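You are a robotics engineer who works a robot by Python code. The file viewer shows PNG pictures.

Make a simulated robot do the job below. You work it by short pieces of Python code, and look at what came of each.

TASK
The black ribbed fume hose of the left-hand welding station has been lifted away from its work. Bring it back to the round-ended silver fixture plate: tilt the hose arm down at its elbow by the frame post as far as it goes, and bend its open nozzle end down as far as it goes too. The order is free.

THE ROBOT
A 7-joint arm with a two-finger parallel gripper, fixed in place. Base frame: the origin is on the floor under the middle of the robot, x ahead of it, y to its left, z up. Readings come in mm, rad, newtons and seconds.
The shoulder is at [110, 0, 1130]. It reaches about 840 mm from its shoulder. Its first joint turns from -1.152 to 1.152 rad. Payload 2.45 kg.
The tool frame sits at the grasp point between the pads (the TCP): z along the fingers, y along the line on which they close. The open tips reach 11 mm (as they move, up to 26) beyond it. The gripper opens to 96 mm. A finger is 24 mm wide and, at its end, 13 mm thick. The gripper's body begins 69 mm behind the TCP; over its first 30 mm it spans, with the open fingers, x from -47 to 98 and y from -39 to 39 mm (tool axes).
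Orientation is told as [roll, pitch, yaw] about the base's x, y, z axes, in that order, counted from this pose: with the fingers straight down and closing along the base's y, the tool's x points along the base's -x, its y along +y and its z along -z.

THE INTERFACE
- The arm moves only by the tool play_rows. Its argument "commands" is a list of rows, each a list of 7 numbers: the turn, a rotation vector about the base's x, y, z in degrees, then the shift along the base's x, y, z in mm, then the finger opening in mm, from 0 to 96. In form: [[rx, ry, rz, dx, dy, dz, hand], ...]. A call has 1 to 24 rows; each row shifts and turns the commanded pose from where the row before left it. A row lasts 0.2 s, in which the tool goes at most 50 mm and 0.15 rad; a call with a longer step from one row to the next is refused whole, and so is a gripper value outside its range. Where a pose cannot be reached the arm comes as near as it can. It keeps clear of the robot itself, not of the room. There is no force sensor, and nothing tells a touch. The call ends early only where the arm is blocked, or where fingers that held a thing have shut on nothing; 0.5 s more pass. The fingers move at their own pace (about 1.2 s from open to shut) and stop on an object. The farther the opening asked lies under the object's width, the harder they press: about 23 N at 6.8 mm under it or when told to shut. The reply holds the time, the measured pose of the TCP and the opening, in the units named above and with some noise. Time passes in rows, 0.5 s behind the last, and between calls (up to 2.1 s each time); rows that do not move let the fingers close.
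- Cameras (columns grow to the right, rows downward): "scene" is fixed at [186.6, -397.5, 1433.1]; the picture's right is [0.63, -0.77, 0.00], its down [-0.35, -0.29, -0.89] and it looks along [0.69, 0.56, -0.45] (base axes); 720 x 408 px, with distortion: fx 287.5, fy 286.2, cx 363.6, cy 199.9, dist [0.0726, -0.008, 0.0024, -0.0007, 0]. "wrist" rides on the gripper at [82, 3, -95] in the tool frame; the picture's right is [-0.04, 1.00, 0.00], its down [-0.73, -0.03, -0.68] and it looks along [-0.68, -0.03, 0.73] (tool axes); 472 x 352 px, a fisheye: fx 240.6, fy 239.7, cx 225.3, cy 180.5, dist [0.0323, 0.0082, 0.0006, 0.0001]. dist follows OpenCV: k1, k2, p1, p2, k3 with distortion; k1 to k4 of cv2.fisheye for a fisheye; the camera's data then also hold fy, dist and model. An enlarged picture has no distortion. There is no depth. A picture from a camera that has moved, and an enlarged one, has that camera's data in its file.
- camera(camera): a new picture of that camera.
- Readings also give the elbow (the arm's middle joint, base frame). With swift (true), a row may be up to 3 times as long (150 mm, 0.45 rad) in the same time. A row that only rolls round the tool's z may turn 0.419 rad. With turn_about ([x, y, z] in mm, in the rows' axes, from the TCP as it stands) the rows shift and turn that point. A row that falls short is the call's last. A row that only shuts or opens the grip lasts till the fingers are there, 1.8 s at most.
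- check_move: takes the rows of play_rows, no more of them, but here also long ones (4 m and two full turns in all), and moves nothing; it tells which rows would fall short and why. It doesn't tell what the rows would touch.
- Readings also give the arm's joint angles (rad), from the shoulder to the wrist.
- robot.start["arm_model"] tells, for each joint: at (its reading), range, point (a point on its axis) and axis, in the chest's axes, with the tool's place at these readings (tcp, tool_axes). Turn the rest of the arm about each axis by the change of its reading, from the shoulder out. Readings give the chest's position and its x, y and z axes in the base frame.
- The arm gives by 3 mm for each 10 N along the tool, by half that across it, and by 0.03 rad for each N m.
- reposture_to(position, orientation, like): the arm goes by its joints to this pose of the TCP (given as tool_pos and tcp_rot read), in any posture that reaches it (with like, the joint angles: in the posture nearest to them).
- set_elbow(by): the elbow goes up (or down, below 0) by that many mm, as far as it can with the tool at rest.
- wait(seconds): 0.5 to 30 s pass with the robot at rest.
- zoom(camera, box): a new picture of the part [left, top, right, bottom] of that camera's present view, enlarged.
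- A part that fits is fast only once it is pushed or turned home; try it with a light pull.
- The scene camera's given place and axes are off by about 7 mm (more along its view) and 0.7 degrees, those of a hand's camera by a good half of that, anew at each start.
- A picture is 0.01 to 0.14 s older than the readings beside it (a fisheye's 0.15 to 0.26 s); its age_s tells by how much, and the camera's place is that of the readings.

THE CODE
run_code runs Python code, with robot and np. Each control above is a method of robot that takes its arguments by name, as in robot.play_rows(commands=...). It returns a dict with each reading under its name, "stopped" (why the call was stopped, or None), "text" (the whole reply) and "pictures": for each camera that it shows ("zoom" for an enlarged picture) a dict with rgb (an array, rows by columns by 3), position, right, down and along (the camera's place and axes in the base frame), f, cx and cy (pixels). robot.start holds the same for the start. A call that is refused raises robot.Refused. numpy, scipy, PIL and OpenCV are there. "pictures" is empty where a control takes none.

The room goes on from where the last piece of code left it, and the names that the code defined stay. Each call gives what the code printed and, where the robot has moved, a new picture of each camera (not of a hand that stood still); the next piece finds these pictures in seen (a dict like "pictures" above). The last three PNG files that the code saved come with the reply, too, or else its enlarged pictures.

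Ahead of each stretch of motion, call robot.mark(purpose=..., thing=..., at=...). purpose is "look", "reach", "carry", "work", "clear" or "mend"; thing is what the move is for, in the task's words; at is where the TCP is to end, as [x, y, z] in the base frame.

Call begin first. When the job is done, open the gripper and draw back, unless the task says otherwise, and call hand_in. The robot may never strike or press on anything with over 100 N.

Request:
begin()

```text
The code runs in /workdir/runs/start0.
clock: 0.0
tool_pos: [350.8, 69.4, 1338.9]
tcp_rot: [0.0, 0.0, -0.002]
width: 96.2
joint angles: [-0.216, -0.176, 0.051, 1.485, 0.009, 1.833, 0.269]
elbow: [80.7, -4.5, 1452.2]
chest position: [110.5, -0.3, 1129.9]
chest axes: [[1.0, 0.0, 0.0], [0.0, 1.0, 0.0], [0.0, 0.0, 1.0]]
at 0 s; pictures: scene, wrist
```

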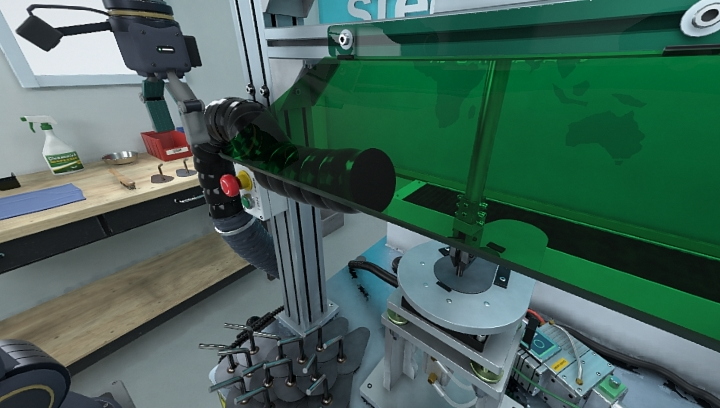

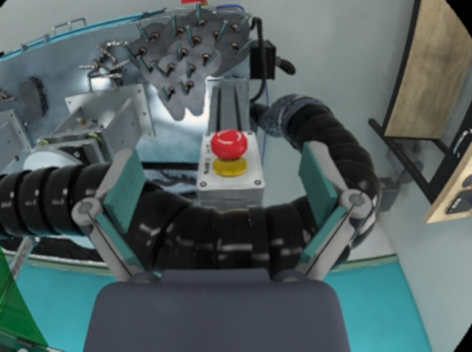

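```python
print(robot.start.keys())
for k,v in robot.start.items():
    if k!='pictures': print(k,v)
for c,p in robot.start['pictures'].items():
    print(c,{k:v for k,v in p.items() if k!='rgb'})
from PIL import Image
import cv2
S0=robot.start['pictures']['scene']; W0=robot.start['pictures']['wrist']
Image.fromarray(S0['rgb']).resize((1440,816),Image.LANCZOS).save('s.png')
Image.fromarray(W0['rgb']).resize((1416,1056),Image.LANCZOS).save('w.png')
z=robot.zoom(camera='scene',box=[160,60,440,260])
Image.fromarray(z['pictures']['zoom']['rgb']).save('z.png')
print({k:v for k,v in z['pictures']['zoom'].items() if k!='rgb'}, z['pictures']['zoom']['rgb'].shape)
```

```text
dict_keys(['stopped', 'text', 'clock', 'tool_pos', 'tcp_rot', 'width', 'joint angles', 'elbow', 'chest position', 'chest axes', 'pictures', 'arm_model'])
stopped None
text clock: 0.0
tool_pos: [350.8, 69.4, 1338.9]
tcp_rot: [0.0, 0.0, -0.002]
width: 96.2
joint angles: [-0.216, -0.176, 0.051, 1.485, 0.009, 1.833, 0.269]
elbow: [80.7, -4.5, 1452.2]
chest position: [110.5, -0.3, 1129.9]
chest axes: [[1.0, 0.0, 0.0], [0.0, 1.0, 0.0], [0.0, 0.0, 1.0]]
clock 0.0
tool_pos [350.8, 69.4, 1338.9]
tcp_rot [0.0, 0.0, -0.002]
width 96.2
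joint angles [-0.216, -0.176, 0.051, 1.485, 0.009, 1.833, 0.269]
elbow [80.7, -4.5, 1452.2]
chest position [110.5, -0.3, 1129.9]
chest axes [[1.0, 0.0, 0.0], [0.0, 1.0, 0.0], [0.0, 0.0, 1.0]]
arm_model {'at': [-0.21712, -0.17575, 0.04974, 1.48458, 0.00908, 1.83242, 0.26843], 'range': [[-1.11701, 1.11701], [-1.46608, 2.05949], [-2.56563, 2.56563], [0.03491, 2.56563], [-2.86234, 2.86234], [-2.00713, 2.00713], [-3.00197, 3.00197]], 'point': [[0.0, 0.0, -116.0], [0.0, 0.0, 0.0], [-16.5, -3.6, 95.2], [-28.6, -4.9, 322.3], [53.1, 17.8, 373.8], [241.5, 69.7, 426.1], [241.5, 69.7, 361.1]], 'axis': [[0.0, 0.0, -1.0], [-0.2154, 0.9765, 0.0], [-0.1707, -0.0377, 0.9846], [-0.263, 0.9648, -0.0087], [0.9314, 0.2562, 0.2587], [-0.2652, 0.9642, 0.0], [0.0, 0.0, -1.0]], 'slides': [False, False, False, False, False, False, False], 'tcp': [241.5, 69.7, 209.5], 'tool_axes': [[-1.0, 0.0, 0.0], [0.0, 1.0, 0.0], [0.0, 0.0, -1.0]]}
scene {'position': array([ 186.6, -397.5, 1433.1]), 'right': array([ 0.6327, -0.7744,  0.    ]), 'down': array([-0.3494, -0.2854, -0.8925]), 'along': array([ 0.6912,  0.5646, -0.4511]), 'f': 287.5, 'cx': 363.6, 'cy': 199.9, 'fy': 286.2, 'dist': array([ 0.0726, -0.008 ,  0.0024, -0.0007,  0.    ]), 'model': 'radial', 'age_s': 0.031}
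wrist {'position': array([ 269.1,   71.3, 1434.2]), 'right': array([ 3.950e-02,  9.992e-01, -9.000e-04]), 'down': array([ 0.7331, -0.0284,  0.6796]), 'along': array([ 0.6789, -0.0276, -0.7337]), 'f': 240.6, 'cx': 225.3, 'cy': 180.5, 'fy': 239.7, 'dist': array([0.0323, 0.0082, 0.0006, 0.0001]), 'model': 'fisheye', 'age_s': 0.171}
{'position': array([ 186.6, -397.5, 1433.1]), 'right': array([ 0.6327, -0.7744,  0.    ]), 'down': array([-0.3494, -0.2854, -0.8925]), 'along': array([ 0.6912,  0.5646, -0.4511]), 'f': 597.1, 'cx': 485.4, 'cy': 287.1, 'age_s': 0.031} (411, 720, 3)
at 0 s; pictures: s.png, w.png, z.png
```

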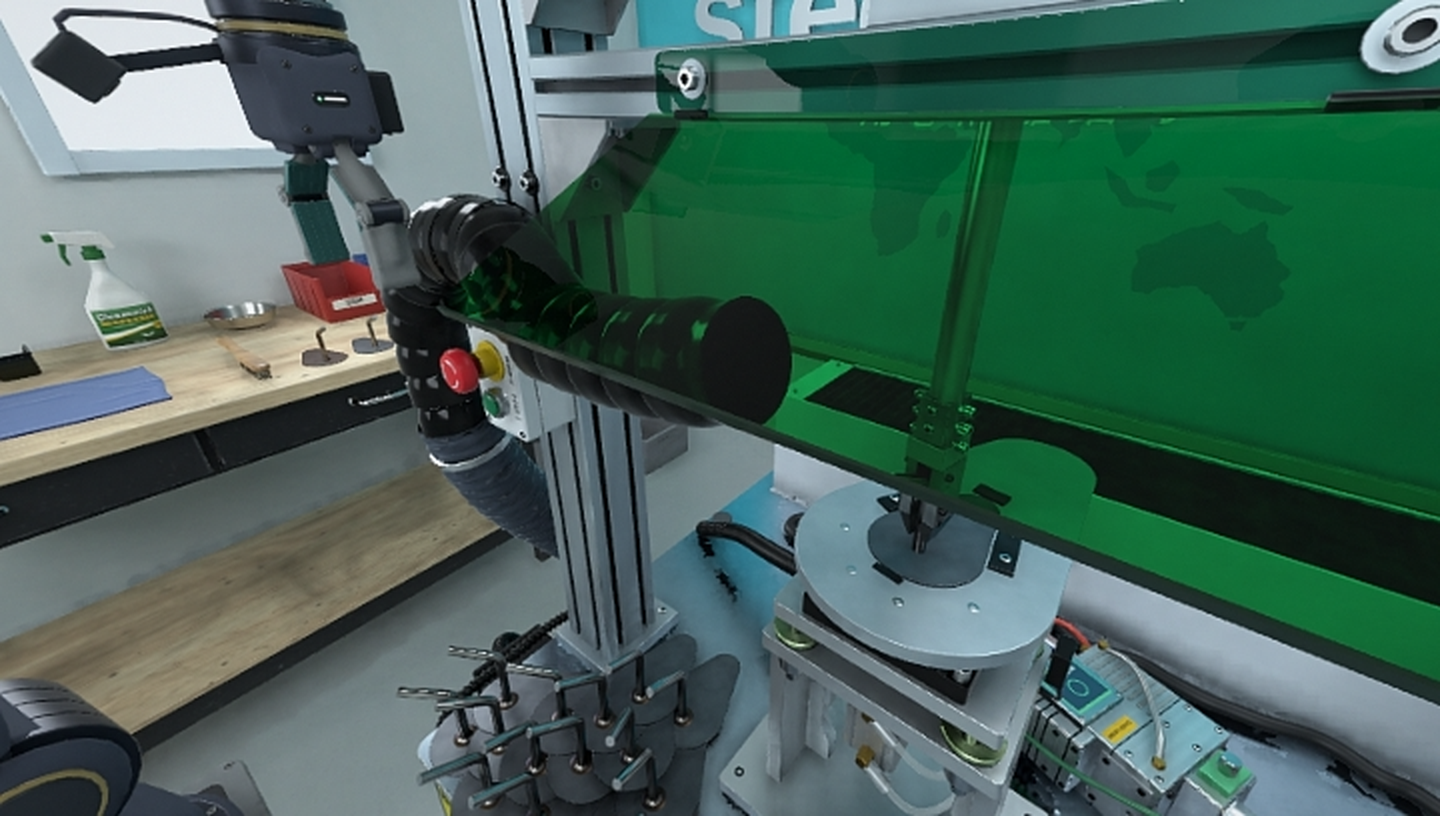

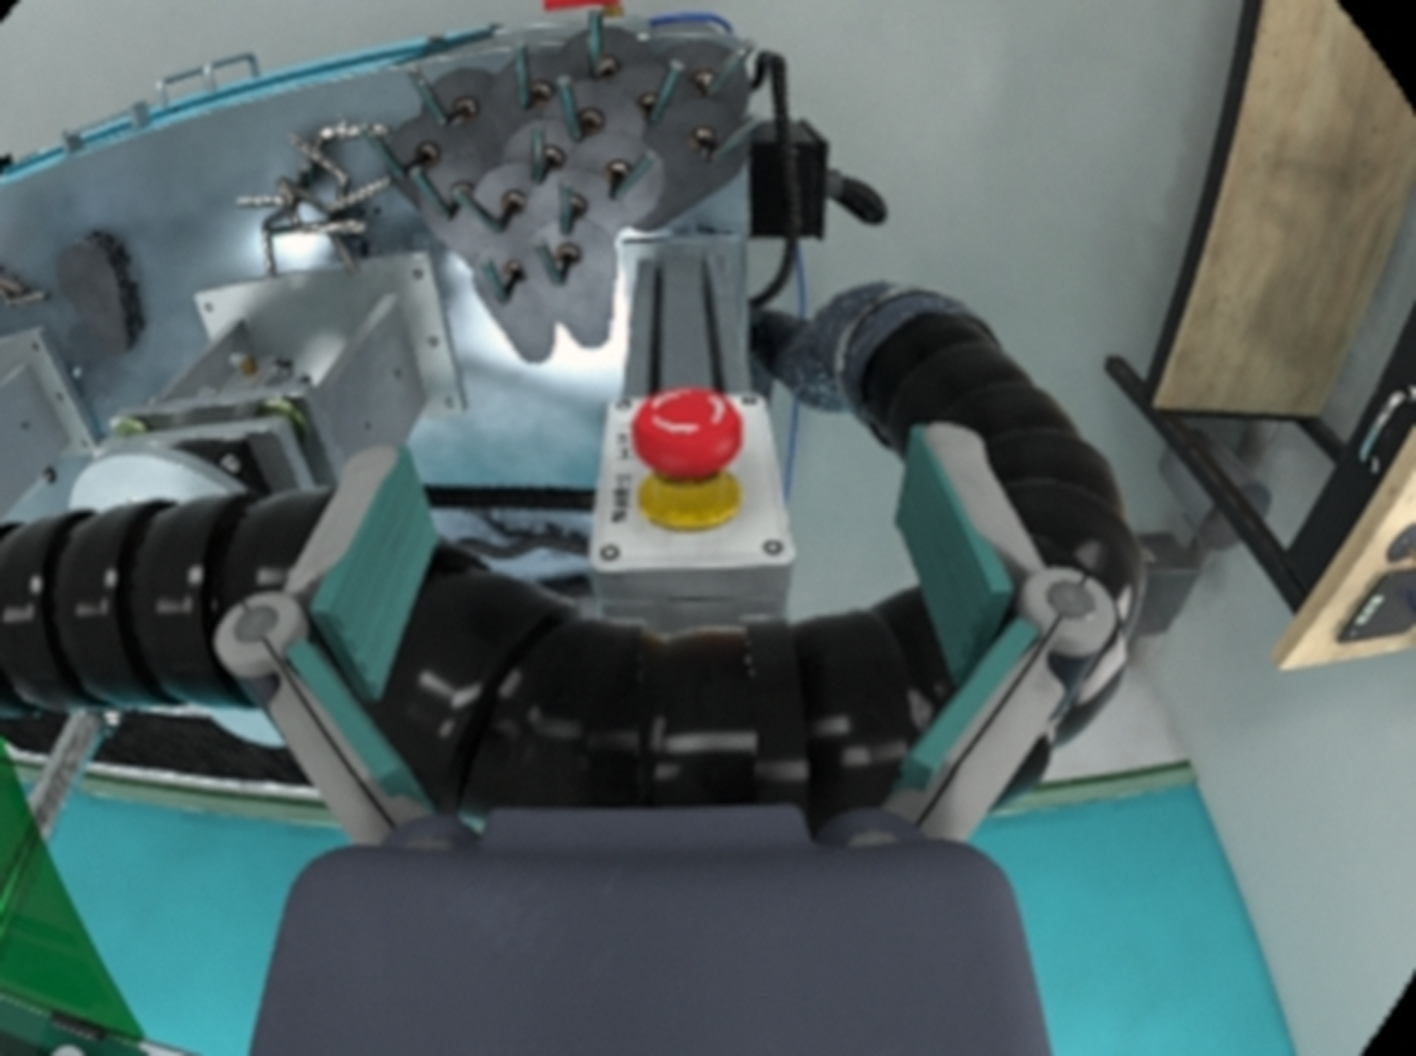

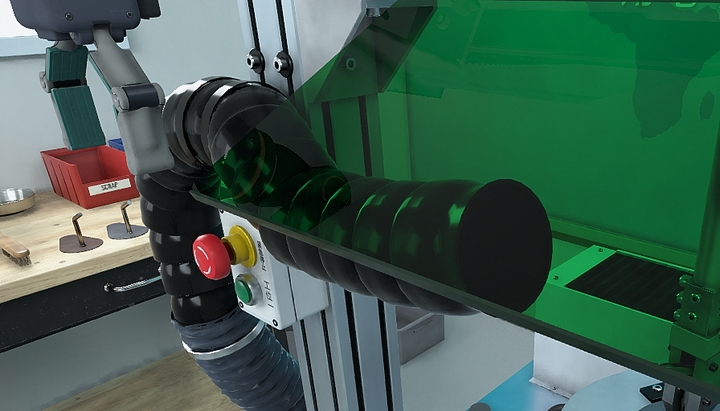

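```python
def zz(cam,box,name,gam=0.55,scale=2):
    z=robot.zoom(camera=cam,box=box)['pictures']['zoom']
    im=(255*(z['rgb']/255.)**gam).astype(np.uint8)
    I=Image.fromarray(im); I=I.resize((I.width*scale,I.height*scale),Image.LANCZOS); I.save(name)
    print(name,{k:v for k,v in z.items() if k!='rgb'},z['rgb'].shape)
    return z
Z1=zz('scene',[180,85,320,185],'z1.png')
Z2=zz('scene',[250,125,410,225],'z2.png')
Z3=zz('wrist',[0,120,236,352],'z3.png')
```

```text
z1.png {'position': array([ 186.6, -397.5, 1433.1]), 'right': array([ 0.6327, -0.7744,  0.    ]), 'down': array([-0.3494, -0.2854, -0.8925]), 'along': array([ 0.6912,  0.5646, -0.4511]), 'f': 1189.8, 'cx': 818.7, 'cy': 472.7, 'age_s': 0.031} (411, 720, 3)
z2.png {'position': array([ 186.6, -397.5, 1433.1]), 'right': array([ 0.6327, -0.7744,  0.    ]), 'down': array([-0.3494, -0.2854, -0.8925]), 'along': array([ 0.6912,  0.5646, -0.4511]), 'f': 1181.4, 'cx': 495.4, 'cy': 307.9, 'age_s': 0.031} (411, 720, 3)
z3.png {'position': array([ 269.1,   71.3, 1434.2]), 'right': array([ 3.950e-02,  9.992e-01, -9.000e-04]), 'down': array([ 0.7331, -0.0284,  0.6796]), 'along': array([ 0.6789, -0.0276, -0.7337]), 'f': 280.3, 'cx': 457.1, 'cy': 110.7, 'age_s': 0.171} (472, 472, 3)
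at 0 s; pictures: z1.png, z2.png, z3.png
```

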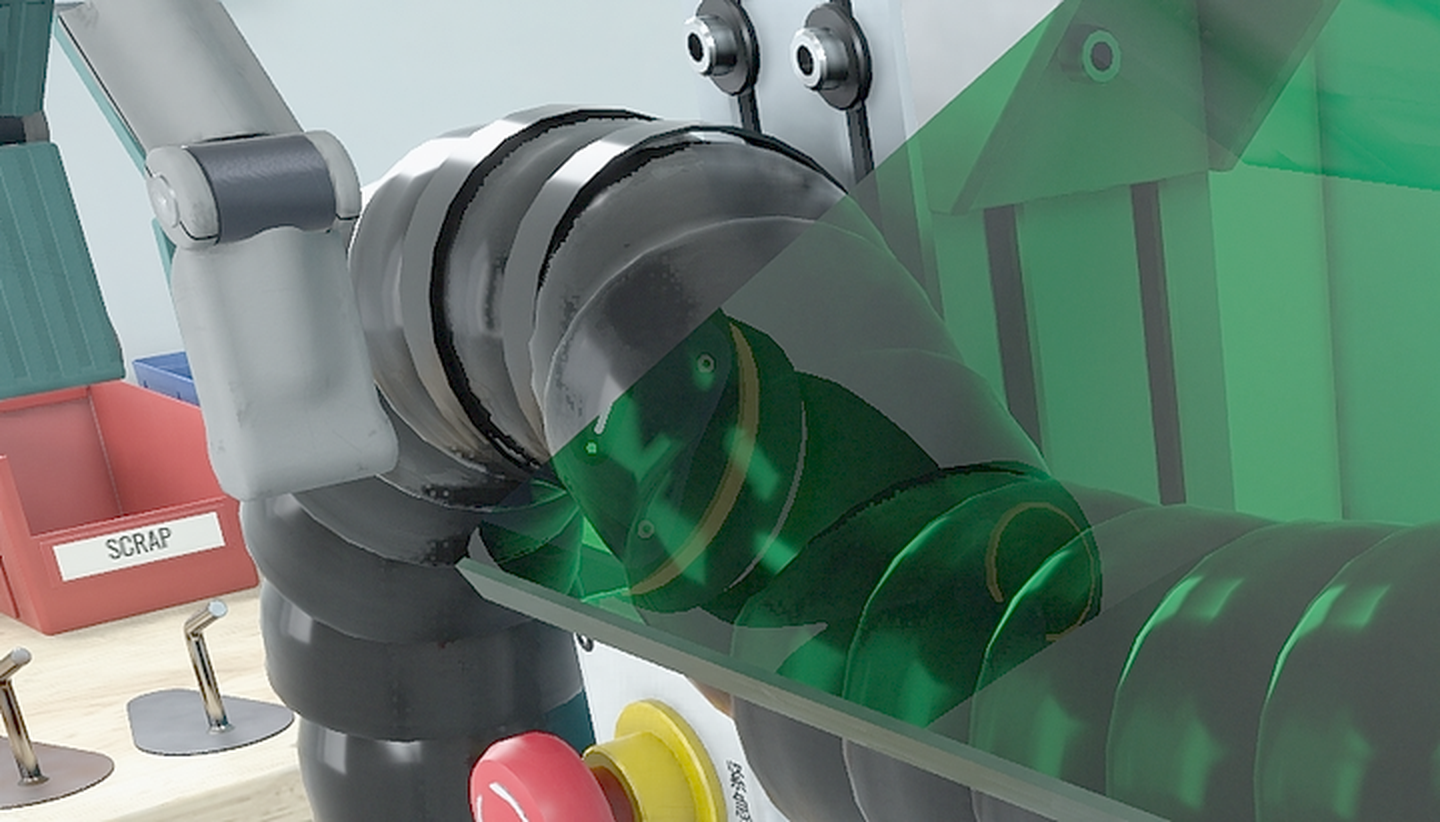

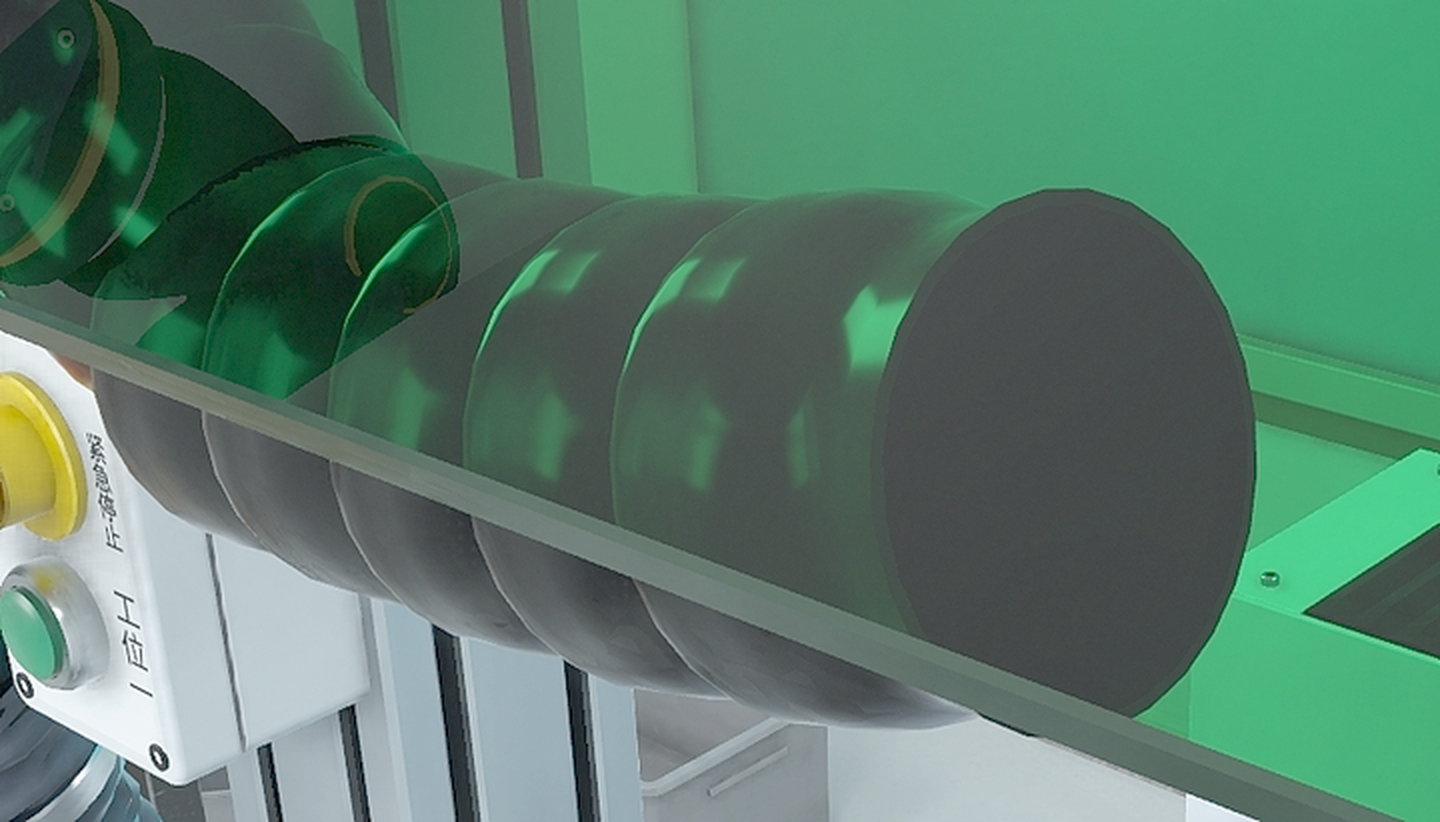

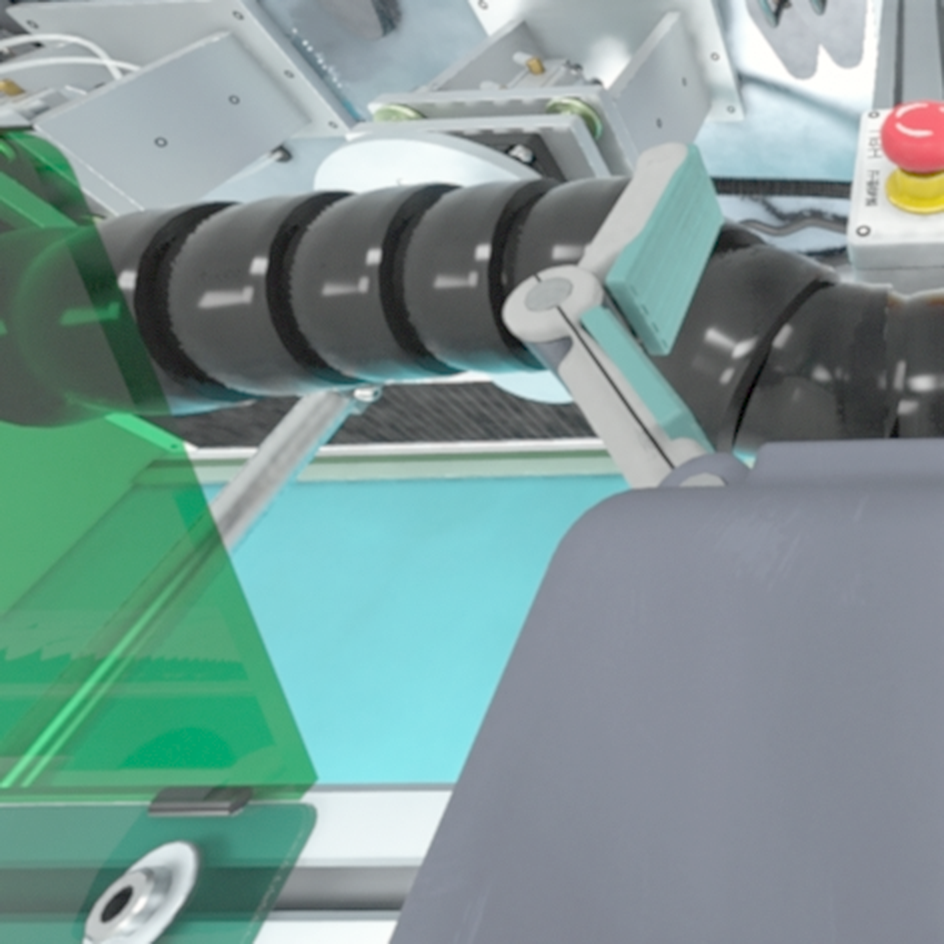

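```python
def ray(P,u,v):
    f=P['f']; fy=P.get('fy',f)
    K=np.array([[f,0,P['cx']],[0,fy,P['cy']],[0,0,1.]])
    pt=np.array([[[u,v]]],float)
    m=P.get('model')
    if m=='fisheye': n=cv2.fisheye.undistortPoints(pt,K,np.array(P['dist'],float))[0,0]
    elif m=='radial': n=cv2.undistortPoints(pt,K,np.array(P['dist'],float))[0,0]
    else: n=np.array([(u-P['cx'])/f,(v-P['cy'])/fy])
    d=P['right']*n[0]+P['down']*n[1]+P['along']
    return np.array(P['position'],float),d/np.linalg.norm(d)
def proj(P,X):
    X=np.atleast_2d(np.array(X,float))-P['position']
    x=X@P['right'];y=X@P['down'];z=X@P['along']
    f=P['f']; fy=P.get('fy',f); m=P.get('model')
    if m=='fisheye':
        r=np.hypot(x,y); th=np.arctan2(r,z); k=P['dist']
        td=th*(1+k[0]*th**2+k[1]*th**4+k[2]*th**6+k[3]*th**8)
        a=x/np.maximum(r,1e-9)*td;b=y/np.maximum(r,1e-9)*td
    else:
        z=np.where(z>1,z,np.nan)
        a=x/z;b=y/z
        if m=='radial':
            k1,k2,p1,p2,k3=P['dist']; r2=a*a+b*b
            s=1+k1*r2+k2*r2**2+k3*r2**3
            a,b=a*s+2*p1*a*b+p2*(r2+2*a*a), b*s+p1*(r2+2*b*b)+2*p2*a*b
    return np.c_[a*f+P['cx'],b*fy+P['cy']]
def tri(*rays):
    A=np.zeros((3,3));b=np.zeros(3)
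    for o,d in rays:
        M=np.eye(3)-np.outer(d,d);A+=M;b+=M@o
    X=np.linalg.solve(A,b)
    return X.round(1),[round(float(np.linalg.norm(np.cross(X-o,d))),1) for o,d in rays]
np.set_printoptions(suppress=True,precision=3)
print('estop',tri(ray(S0,227,186),ray(W0,229,139)))
print('screw',tri(ray(S0,342.5,39.5),ray(Z3,59,452)))
print('flap top corner',tri(ray(S0,326,57),ray(Z3,158,390)))
print('box corner bottom right screw',tri(ray(Z2,79,379),ray(W0,624/3,403/3)))
Z4=zz('wrist',[0,60,160,300],'z1.png')
Z5=zz('wrist',[110,110,400,300],'z2.png')
Z6=zz('scene',[240,0,420,110],'z3.png')
```

```text
estop (array([ 395.2,   70.1, 1232.1]), [3.9, 3.9])
screw (array([ 475. , -130. , 1447.1]), [0.1, 0.1])
flap top corner (array([ 476.6,  -99. , 1427.2]), [1.4, 1.4])
box corner bottom right screw (array([ 430.3,   42.5, 1164.2]), [4.2, 4.2])
z1.png {'position': array([ 269.1,   71.3, 1434.2]), 'right': array([ 0.04 ,  0.999, -0.001]), 'down': array([ 0.733, -0.028,  0.68 ]), 'along': array([ 0.679, -0.028, -0.734]), 'f': 308.9, 'cx': 499.6, 'cy': 237.0, 'age_s': 0.171} (472, 472, 3)
z2.png {'position': array([ 269.1,   71.3, 1434.2]), 'right': array([ 0.04 ,  0.999, -0.001]), 'down': array([ 0.733, -0.028,  0.68 ]), 'along': array([ 0.679, -0.028, -0.734]), 'f': 312.4, 'cx': 174.9, 'cy': 190.4, 'age_s': 0.171} (472, 472, 3)
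z3.png {'position': array([ 186.6, -397.5, 1433.1]), 'right': array([ 0.633, -0.774,  0.   ]), 'down': array([-0.349, -0.285, -0.892]), 'along': array([ 0.691,  0.565, -0.451]), 'f': 1110.5, 'cx': 486.1, 'cy': 754.5, 'age_s': 0.031} (411, 720, 3)
at 0 s; pictures: z1.png, z2.png, z3.png
```

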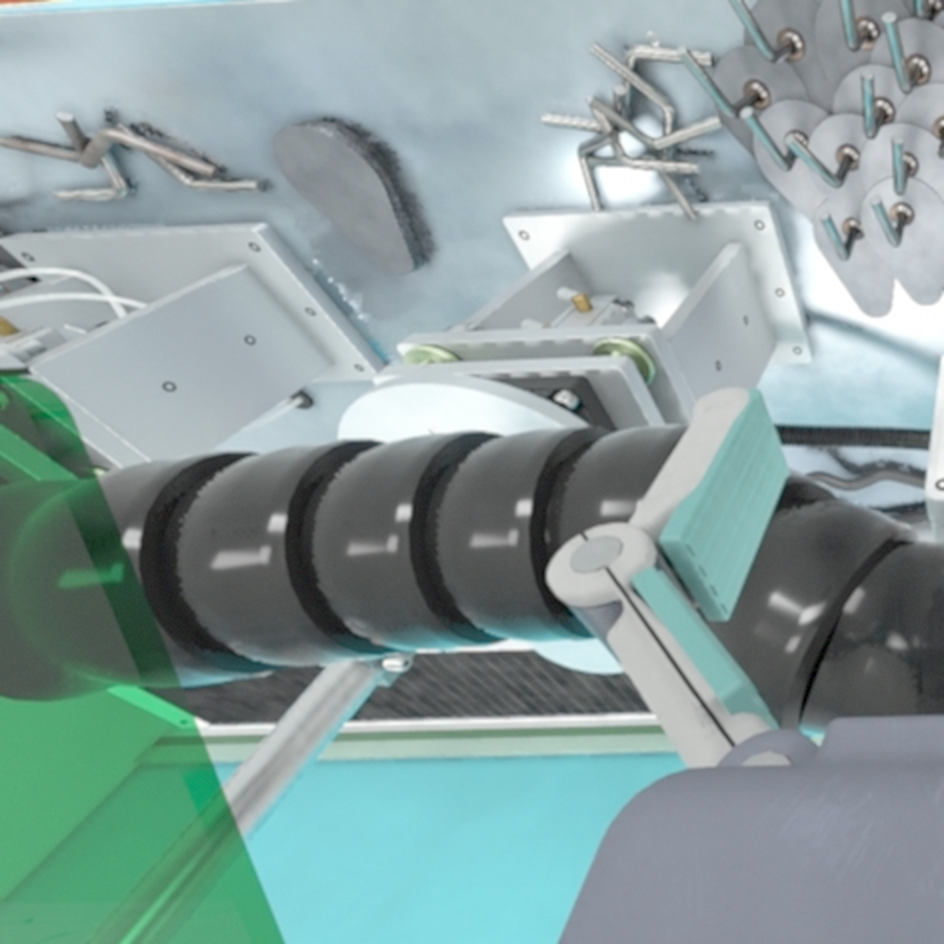

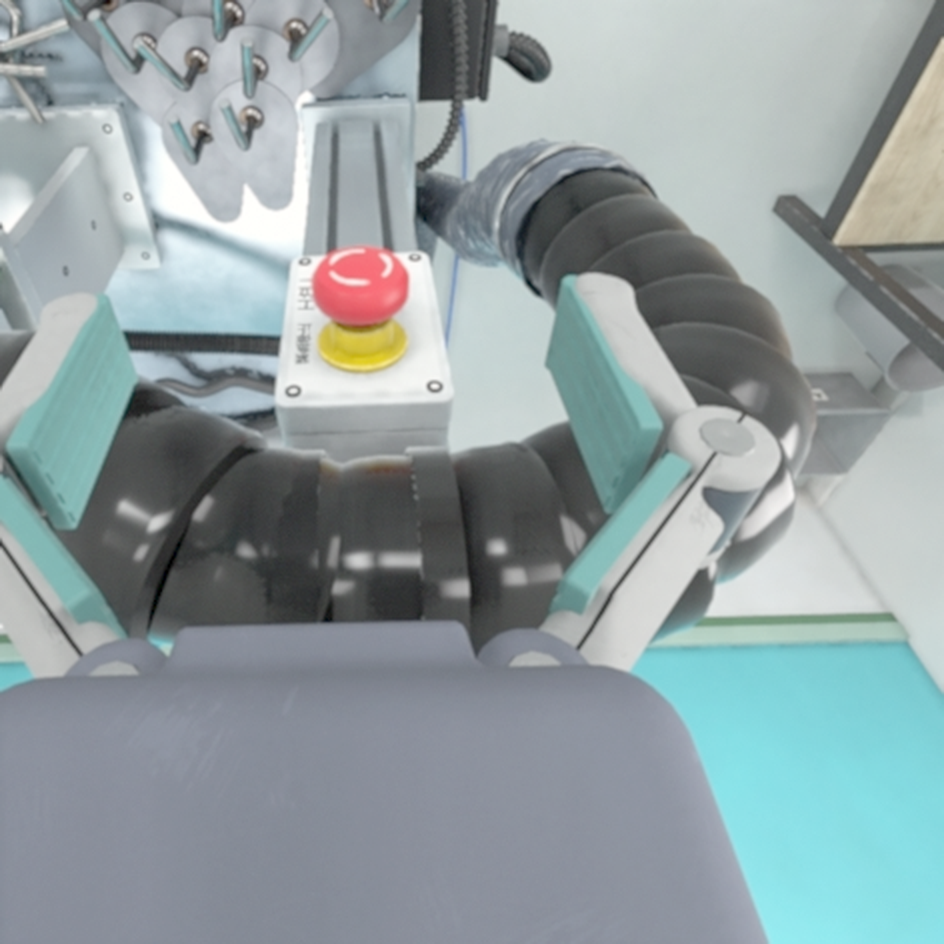

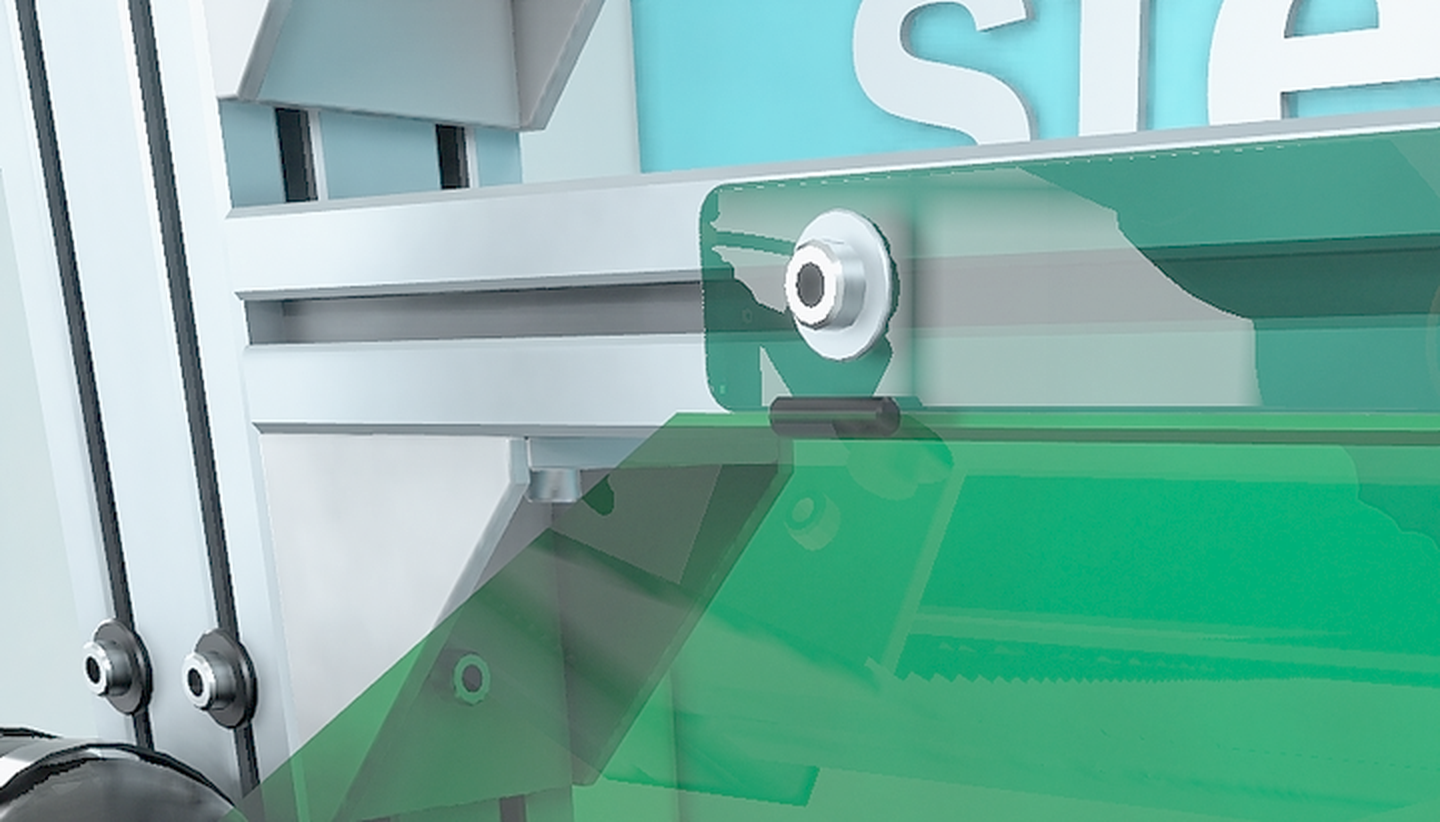

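```python
def R2(Z,u,v): return ray(Z,(u+.5)/2-.5,(v+.5)/2-.5)
def onplane(r,ax,val):
    o,d=r; return (o+d*(val-o[ax])/d[ax]).round(1)
print('flap top',tri(R2(Z6,678,412),R2(Z3,316,780)))
print('flap low',tri(R2(Z1,460,562),R2(Z4,48,378)))
print('screw',tri(R2(Z6,810,284),R2(Z3,117,905)))
print('flap low on plane',onplane(R2(Z1,460,562),1,-99))
for z in [1330,1340,1345,1350]:
    print(z,onplane(R2(Z1,460,562),2,z),onplane(ray(S0,719,342),2,z),onplane(ray(S0,400,222),2,z))
print('hinge line',onplane(ray(S0,719,49),0,477),onplane(ray(S0,500,54),0,477))
# box screws
print('box top left(y+) screw',tri(R2(Z1,586,640),R2(Z5,435,386)))
print('box bot y- screw',tri(R2(Z2,158,757),R2(Z5,305,261)))
print('box bot y+ screw',tri(R2(Z2,25,686),R2(Z5,415,257)))
# nozzle end circle in Z2
pts=[(1075,188),(1150,210),(1210,275),(1245,360),(1254,450),(1240,550),(1200,645),(1140,712),(925,640),(885,540),(873,450),(890,350),(935,260),(1000,205)]
from scipy.optimize import least_squares
rs=[R2(Z2,*p) for p in pts]
def fitc(rad,n0):
    def res(q):
        c=q[:3]; n=np.array([q[3],-1,q[4]]);n/=np.linalg.norm(n)
        return [np.linalg.norm(o+d*((c-o)@n)/(d@n)-c)-rad for o,d in rs]
    s=least_squares(res,[420,-200,1300,*n0]); return s.x,np.abs(s.fun).max()
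for rad in (30,33,36,39):
    print(rad,fitc(rad,[0,0]))
```

```text
flap top (array([ 475.3,  -98.2, 1427.5]), [1.8, 1.8])
flap low (array([ 320.8,  -96.2, 1342. ]), [3.2, 3.2])
screw (array([ 474.5, -129.8, 1447.2]), [0.1, 0.1])
flap low on plane [ 317.   -99.  1340.9]
1330 [ 332.4  -63.8 1330. ] [ 337.5 -450.9 1330. ] [ 334.2 -309.3 1330. ]
1340 [ 318.3  -96.2 1340. ] [ 322.9 -445.7 1340. ] [ 319.9 -317.9 1340. ]
1345 [ 311.2 -112.4 1345. ] [ 315.6 -443.1 1345. ] [ 312.7 -322.1 1345. ]
1350 [ 304.1 -128.5 1350. ] [ 308.3 -440.5 1350. ] [ 305.6 -326.4 1350. ]
hinge line [ 477.  -429.9 1430.2] [ 477.  -309.9 1431.1]
box top left(y+) screw (array([ 429.1,   97.2, 1259.3]), [4.1, 4.1])
box bot y- screw (array([ 430.6,   42.7, 1164.7]), [4.5, 4.5])
box bot y+ screw (array([ 430.1,   97. , 1164.8]), [4.8, 4.8])
30 (array([ 379.001, -252.994, 1330.894,   -0.08 ,    0.28 ]), np.float64(0.5493256337214056))
33 (array([ 398.241, -238.543, 1320.673,   -0.08 ,    0.28 ]), np.float64(0.6042580687330812))
36 (array([ 417.481, -224.092, 1310.452,   -0.08 ,    0.28 ]), np.float64(0.6591907628592963))
39 (array([ 436.721, -209.642, 1300.232,   -0.08 ,    0.28 ]), np.float64(0.7141233228896908))
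at 0 s; pictures: none, as the robot has not moved
```

```python
sil=[R2(Z4,*p) for p in [(230,453),(360,440),(480,432),(580,427),(680,424),(200,685),(300,667),(420,651),(530,641)]]+[R2(Z2,*p) for p in [(500,177),(660,194),(860,189),(200,522),(320,585),(480,642),(670,692),(860,725)]]
def res(q):
    p=np.array([q[0],-100,q[1]]);a=np.array([q[2],-1,q[3]]);a/=np.linalg.norm(a)
    out=[]
    for o,d in sil:
        n=np.cross(a,d);n/=np.linalg.norm(n); out.append(abs((p-o)@n)-q[4])
    return out
s=least_squares(res,[430,1290,0,0.2,35]);print(s.x,s.fun)
q=s.x;p=np.array([q[0],-100,q[1]]);a=np.array([q[2],-1,q[3]]);a/=np.linalg.norm(a)
for r in sil: print(tri(r,(p,a))[0])
Z7=zz('scene',[190,90,410,225],'z1.png',gam=0.45)
Z8=zz('wrist',[0,140,100,260],'z2.png',gam=0.45)
Z9=zz('wrist',[80,140,260,300],'z3.png',gam=0.45)
```

```text
[ 435.716 1279.819   -0.087    0.168   39.103] [-1.634  0.109  0.372 -0.008 -1.157  1.736 -0.62  -1.667 -1.031  0.443
 -0.7    1.954 -3.515  1.764  3.244  2.043 -1.332]
[ 412.2 -197.6 1285. ]
[ 414.8 -158.8 1278.1]
[ 417.9 -121.5 1271.8]
[ 420.9  -88.9 1266.4]
[ 424.4  -55.  1260.9]
[ 438.4 -205.4 1314.2]
[ 440.3 -177.6 1308.5]
[ 443.1 -142.  1302.1]
[ 446.3 -107.3 1296.5]
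[ 443.   -74.1 1294.8]
[ 439.  -119.7 1301.9]
[ 434.9 -167.9 1311.3]
[ 435.6    9.5 1246.3]
[ 429.4  -42.4 1253. ]
[ 424.1  -97.  1261.7]
[ 420.  -148.9 1270.8]
[ 417.6 -190.9 1279.1]
z1.png {'position': array([ 186.6, -397.5, 1433.1]), 'right': array([ 0.633, -0.774,  0.   ]), 'down': array([-0.349, -0.285, -0.892]), 'along': array([ 0.691,  0.565, -0.451]), 'f': 879.3, 'cx': 547.8, 'cy': 334.6, 'age_s': 0.031} (411, 720, 3)
z2.png {'position': array([ 269.1,   71.3, 1434.2]), 'right': array([ 0.04 ,  0.999, -0.001]), 'down': array([ 0.733, -0.028,  0.68 ]), 'along': array([ 0.679, -0.028, -0.734]), 'f': 611.5, 'cx': 819.3, 'cy': 162.0, 'age_s': 0.171} (472, 472, 3)
z3.png {'position': array([ 269.1,   71.3, 1434.2]), 'right': array([ 0.04 ,  0.999, -0.001]), 'down': array([ 0.733, -0.028,  0.68 ]), 'along': array([ 0.679, -0.028, -0.734]), 'f': 524.8, 'cx': 389.3, 'cy': 125.3, 'age_s': 0.171} (472, 472, 3)
at 0 s; pictures: z1.png, z2.png, z3.png
```

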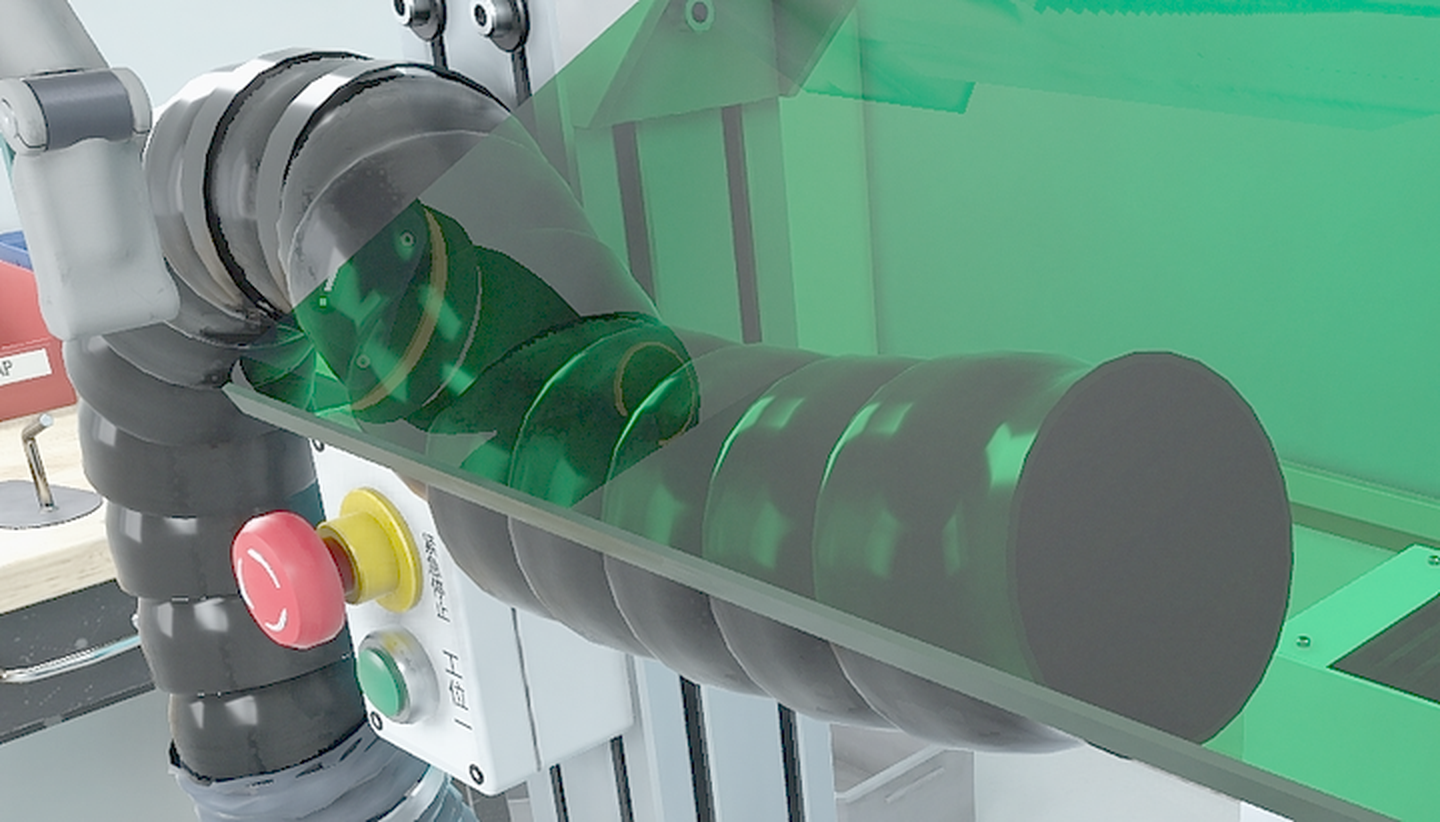

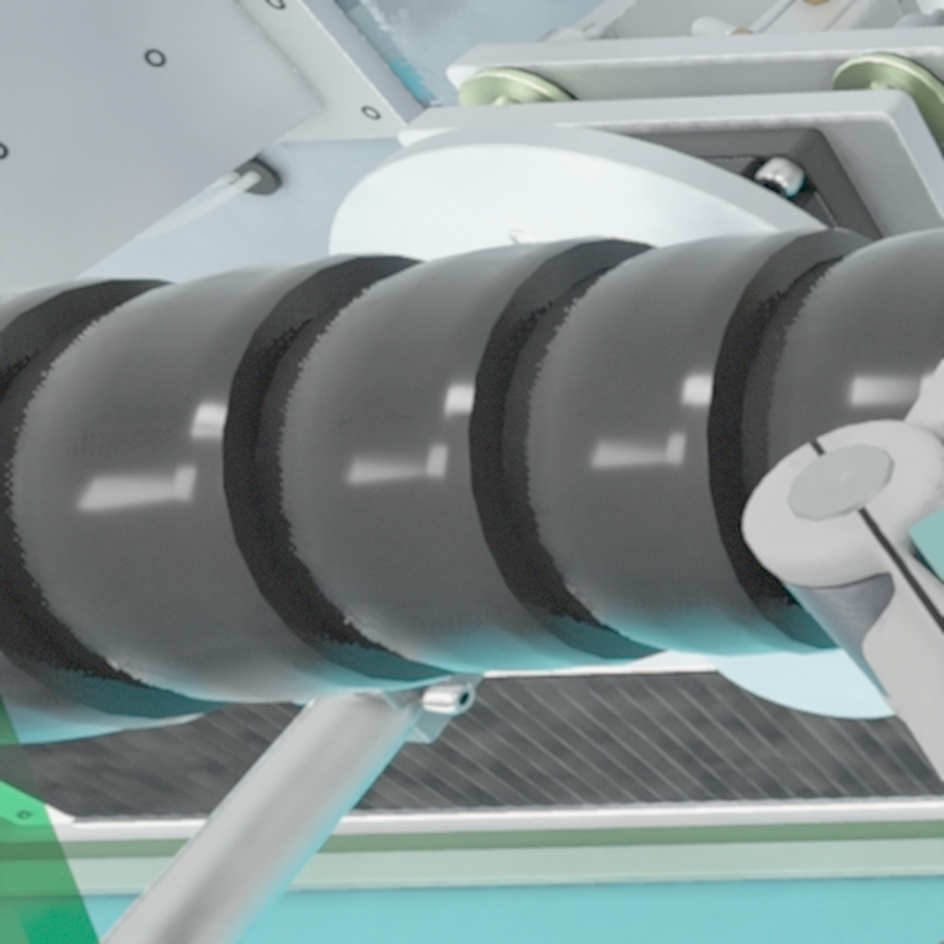

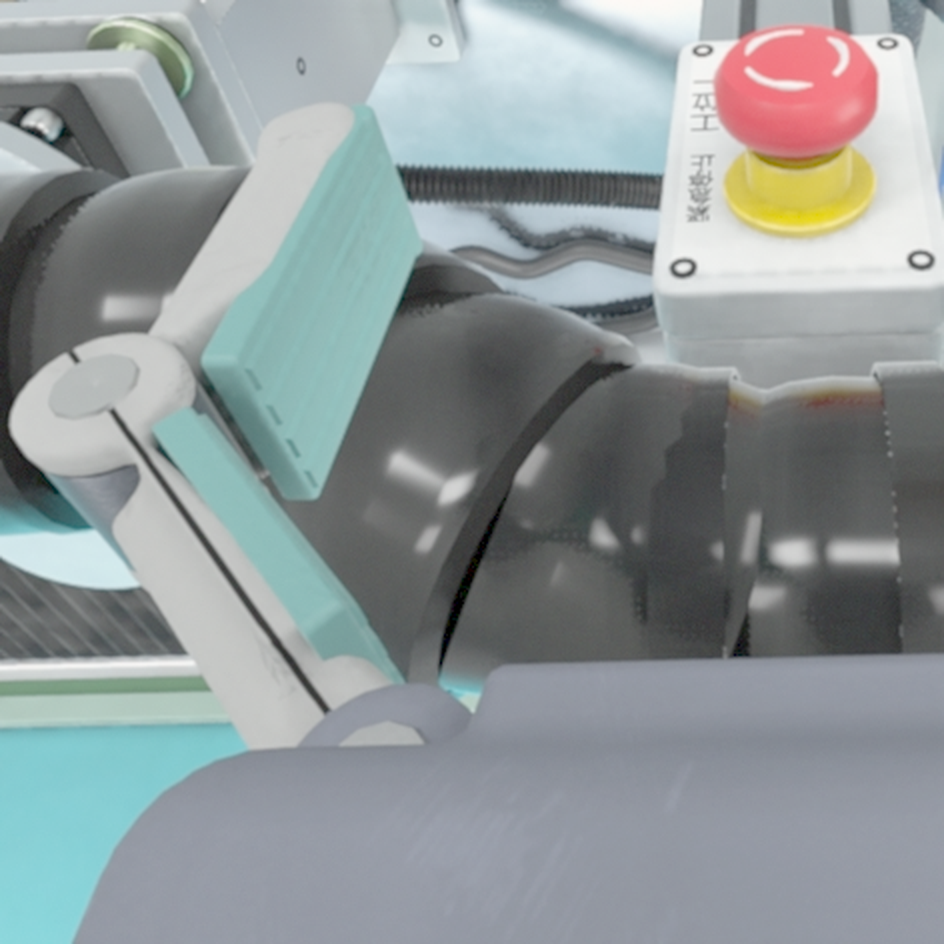

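```python
rimW={'A':[(165,281),(100,280),(40,310),(0,360),(0,655),(60,700),(150,717),(215,710)],
'B':[(418,260),(370,254),(310,268),(265,315),(235,380),(223,460),(235,545),(275,620),(325,665),(390,680),(440,676)],
'C':[(655,246),(600,238),(550,255),(505,305),(478,370),(470,450),(480,530),(515,600),(565,645),(620,659),(670,650)],
'D':[(870,238),(830,229),(780,248),(740,295),(716,360),(708,440),(718,520),(750,590),(795,635),(830,646)]}
rimS={'A':[(920,360),(865,400),(830,460),(815,530),(818,600),(840,665),(880,715)],
'B':[(815,360),(755,400),(720,460),(705,530),(712,600),(740,660),(780,700)],
'C':[(720,348),(660,380),(622,440),(605,500),(607,570),(630,635),(660,668)],
'D':[(640,322),(580,350),(535,405),(512,470),(515,540),(545,605)]}
def circ(c,n,r,N=360):
    n=n/np.linalg.norm(n);u=np.cross(n,[1,0,0.]);u/=np.linalg.norm(u);v=np.cross(n,u)
    t=np.linspace(0,2*np.pi,N);return c+r*(np.outer(np.cos(t),u)+np.outer(np.sin(t),v))
def fitrim(rs,c0,rad=None,n0=(0,0.2)):
    def res(q):
        c=q[:3]; n=np.array([q[3],-1,q[4]]);n/=np.linalg.norm(n)
        r=rad or q[5]
        C=circ(c,n,r,1500);out=[]
        for o,d in rs:
            sg=np.sign(np.linalg.norm(o+d*((c-o)@n)/(d@n)-c)-r)
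            out.append(sg*np.linalg.norm(np.cross(C-o,d),axis=1).min())
        return out
    s=least_squares(res,[*c0,*n0,38],diff_step=None,x_scale=[1,1,1,.03,.03,1]);return s.x,np.abs(s.fun).max()
rims={}
for k,y in zip('ABCD',[-175,-140,-105,-70]):
    rims[k]=fitrim([R2(Z8,*p) for p in rimW[k]]+[R2(Z7,*p) for p in rimS[k]],[435,y,1285]);print(k,rims[k])
print('E',fitrim([R2(Z7,*p) for p in [(580,317),(500,360),(450,410),(428,480),(440,535),(480,585),(640,313)]],[440,-35,1270],rad=38))
print(fitc(36.5,[0,0]))
```

```text
A (array([ 420.294, -173.556, 1300.243,   -0.081,    0.062,   38.053]), np.float64(2.7106284496773796))
B (array([ 422.067, -139.089, 1293.045,   -0.049,    0.024,   38.263]), np.float64(4.031459474069201))
C (array([ 423.474, -101.942, 1288.099,   -0.013,   -0.101,   39.008]), np.float64(5.093883193789971))
D (array([ 423.512,  -63.525, 1288.137,    0.086,   -0.196,   37.808]), np.float64(3.8286303599953704))
E (array([ 399.209,  -87.43 , 1299.312,   -0.367,   -0.28 ,   38.   ]), np.float64(0.4755950420357124))
(array([ 420.688, -221.684, 1308.749,   -0.08 ,    0.28 ]), np.float64(0.6683461141385294))
at 0 s; pictures: none, as the robot has not moved
```

```python
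for k,y in zip('ABCD',[-175,-140,-105,-70]):
    print(k,'W',fitrim([R2(Z8,*p) for p in rimW[k]],[435,y,1285],rad=38.5))
    print(k,'S',fitrim([R2(Z7,*p) for p in rimS[k]],[435,y,1285],rad=38.5))
# check scene camera by gripper
Z10=zz('scene',[110,40,250,160],'z1.png',gam=0.7)
tp=np.array(robot.start['tool_pos'])
for s in (1,-1):
    for dx in (-12,12): print(s,dx,proj(Z10,tp+[dx,s*48,-11])*2+.5)
Z11=zz('scene',[360,170,600,400],'z2.png',gam=0.8)
Z12=zz('wrist',[0,150,60,290],'z3.png',gam=0.45)
```

```text
A W (array([ 300.801,   74.142, 1403.216,   -2.257,   -3.041,   38.   ]), np.float64(0.20576077481008187))
A S (array([ 428.212, -159.361, 1291.223,    0.101,    0.171,   38.   ]), np.float64(0.23256332079798228))
B W (array([ 306.342,   82.97 , 1426.472,    0.716,    1.685,   38.   ]), np.float64(0.12443734709983448))
B S (array([ 394.637, -184.134, 1307.405,   -1.366,    0.346,   38.   ]), np.float64(0.42101055506453294))
C W (array([ 431.352, -119.34 , 1284.048,   -0.061,    0.151,   38.   ]), np.float64(0.2757648250013313))
C S (array([ 383.845, -169.611, 1309.308,   -0.215,    0.619,   38.   ]), np.float64(0.5270572006024171))
D W (array([ 434.086,  -82.184, 1280.149,   -0.017,    0.073,   38.   ]), np.float64(0.09114050856124993))
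D S (array([ 399.329, -118.733, 1299.568,   -0.409,    0.392,   38.   ]), np.float64(0.2722671321327774))
z1.png {'position': array([ 186.6, -397.5, 1433.1]), 'right': array([ 0.633, -0.774,  0.   ]), 'down': array([-0.349, -0.285, -0.892]), 'along': array([ 0.691,  0.565, -0.451]), 'f': 1004.1, 'cx': 974.7, 'cy': 546.3, 'age_s': 0.031} (411, 720, 3)
1 -12 [[580.018 611.895]]
1 12 [[695.721 592.638]]
-1 -12 [[772.851 686.257]]
-1 12 [[896.127 661.388]]
z2.png {'position': array([ 186.6, -397.5, 1433.1]), 'right': array([ 0.633, -0.774,  0.   ]), 'down': array([-0.349, -0.285, -0.892]), 'along': array([ 0.691,  0.565, -0.451]), 'f': 527.9, 'cx': 154.7, 'cy': 55.1, 'age_s': 0.031} (411, 720, 3)
z3.png {'position': array([ 269.1,   71.3, 1434.2]), 'right': array([ 0.04 ,  0.999, -0.001]), 'down': array([ 0.733, -0.028,  0.68 ]), 'along': array([ 0.679, -0.028, -0.734]), 'f': 549.6, 'cx': 842.4, 'cy': 95.9, 'age_s': 0.171} (472, 472, 3)
at 0 s; pictures: z1.png, z2.png, z3.png
```

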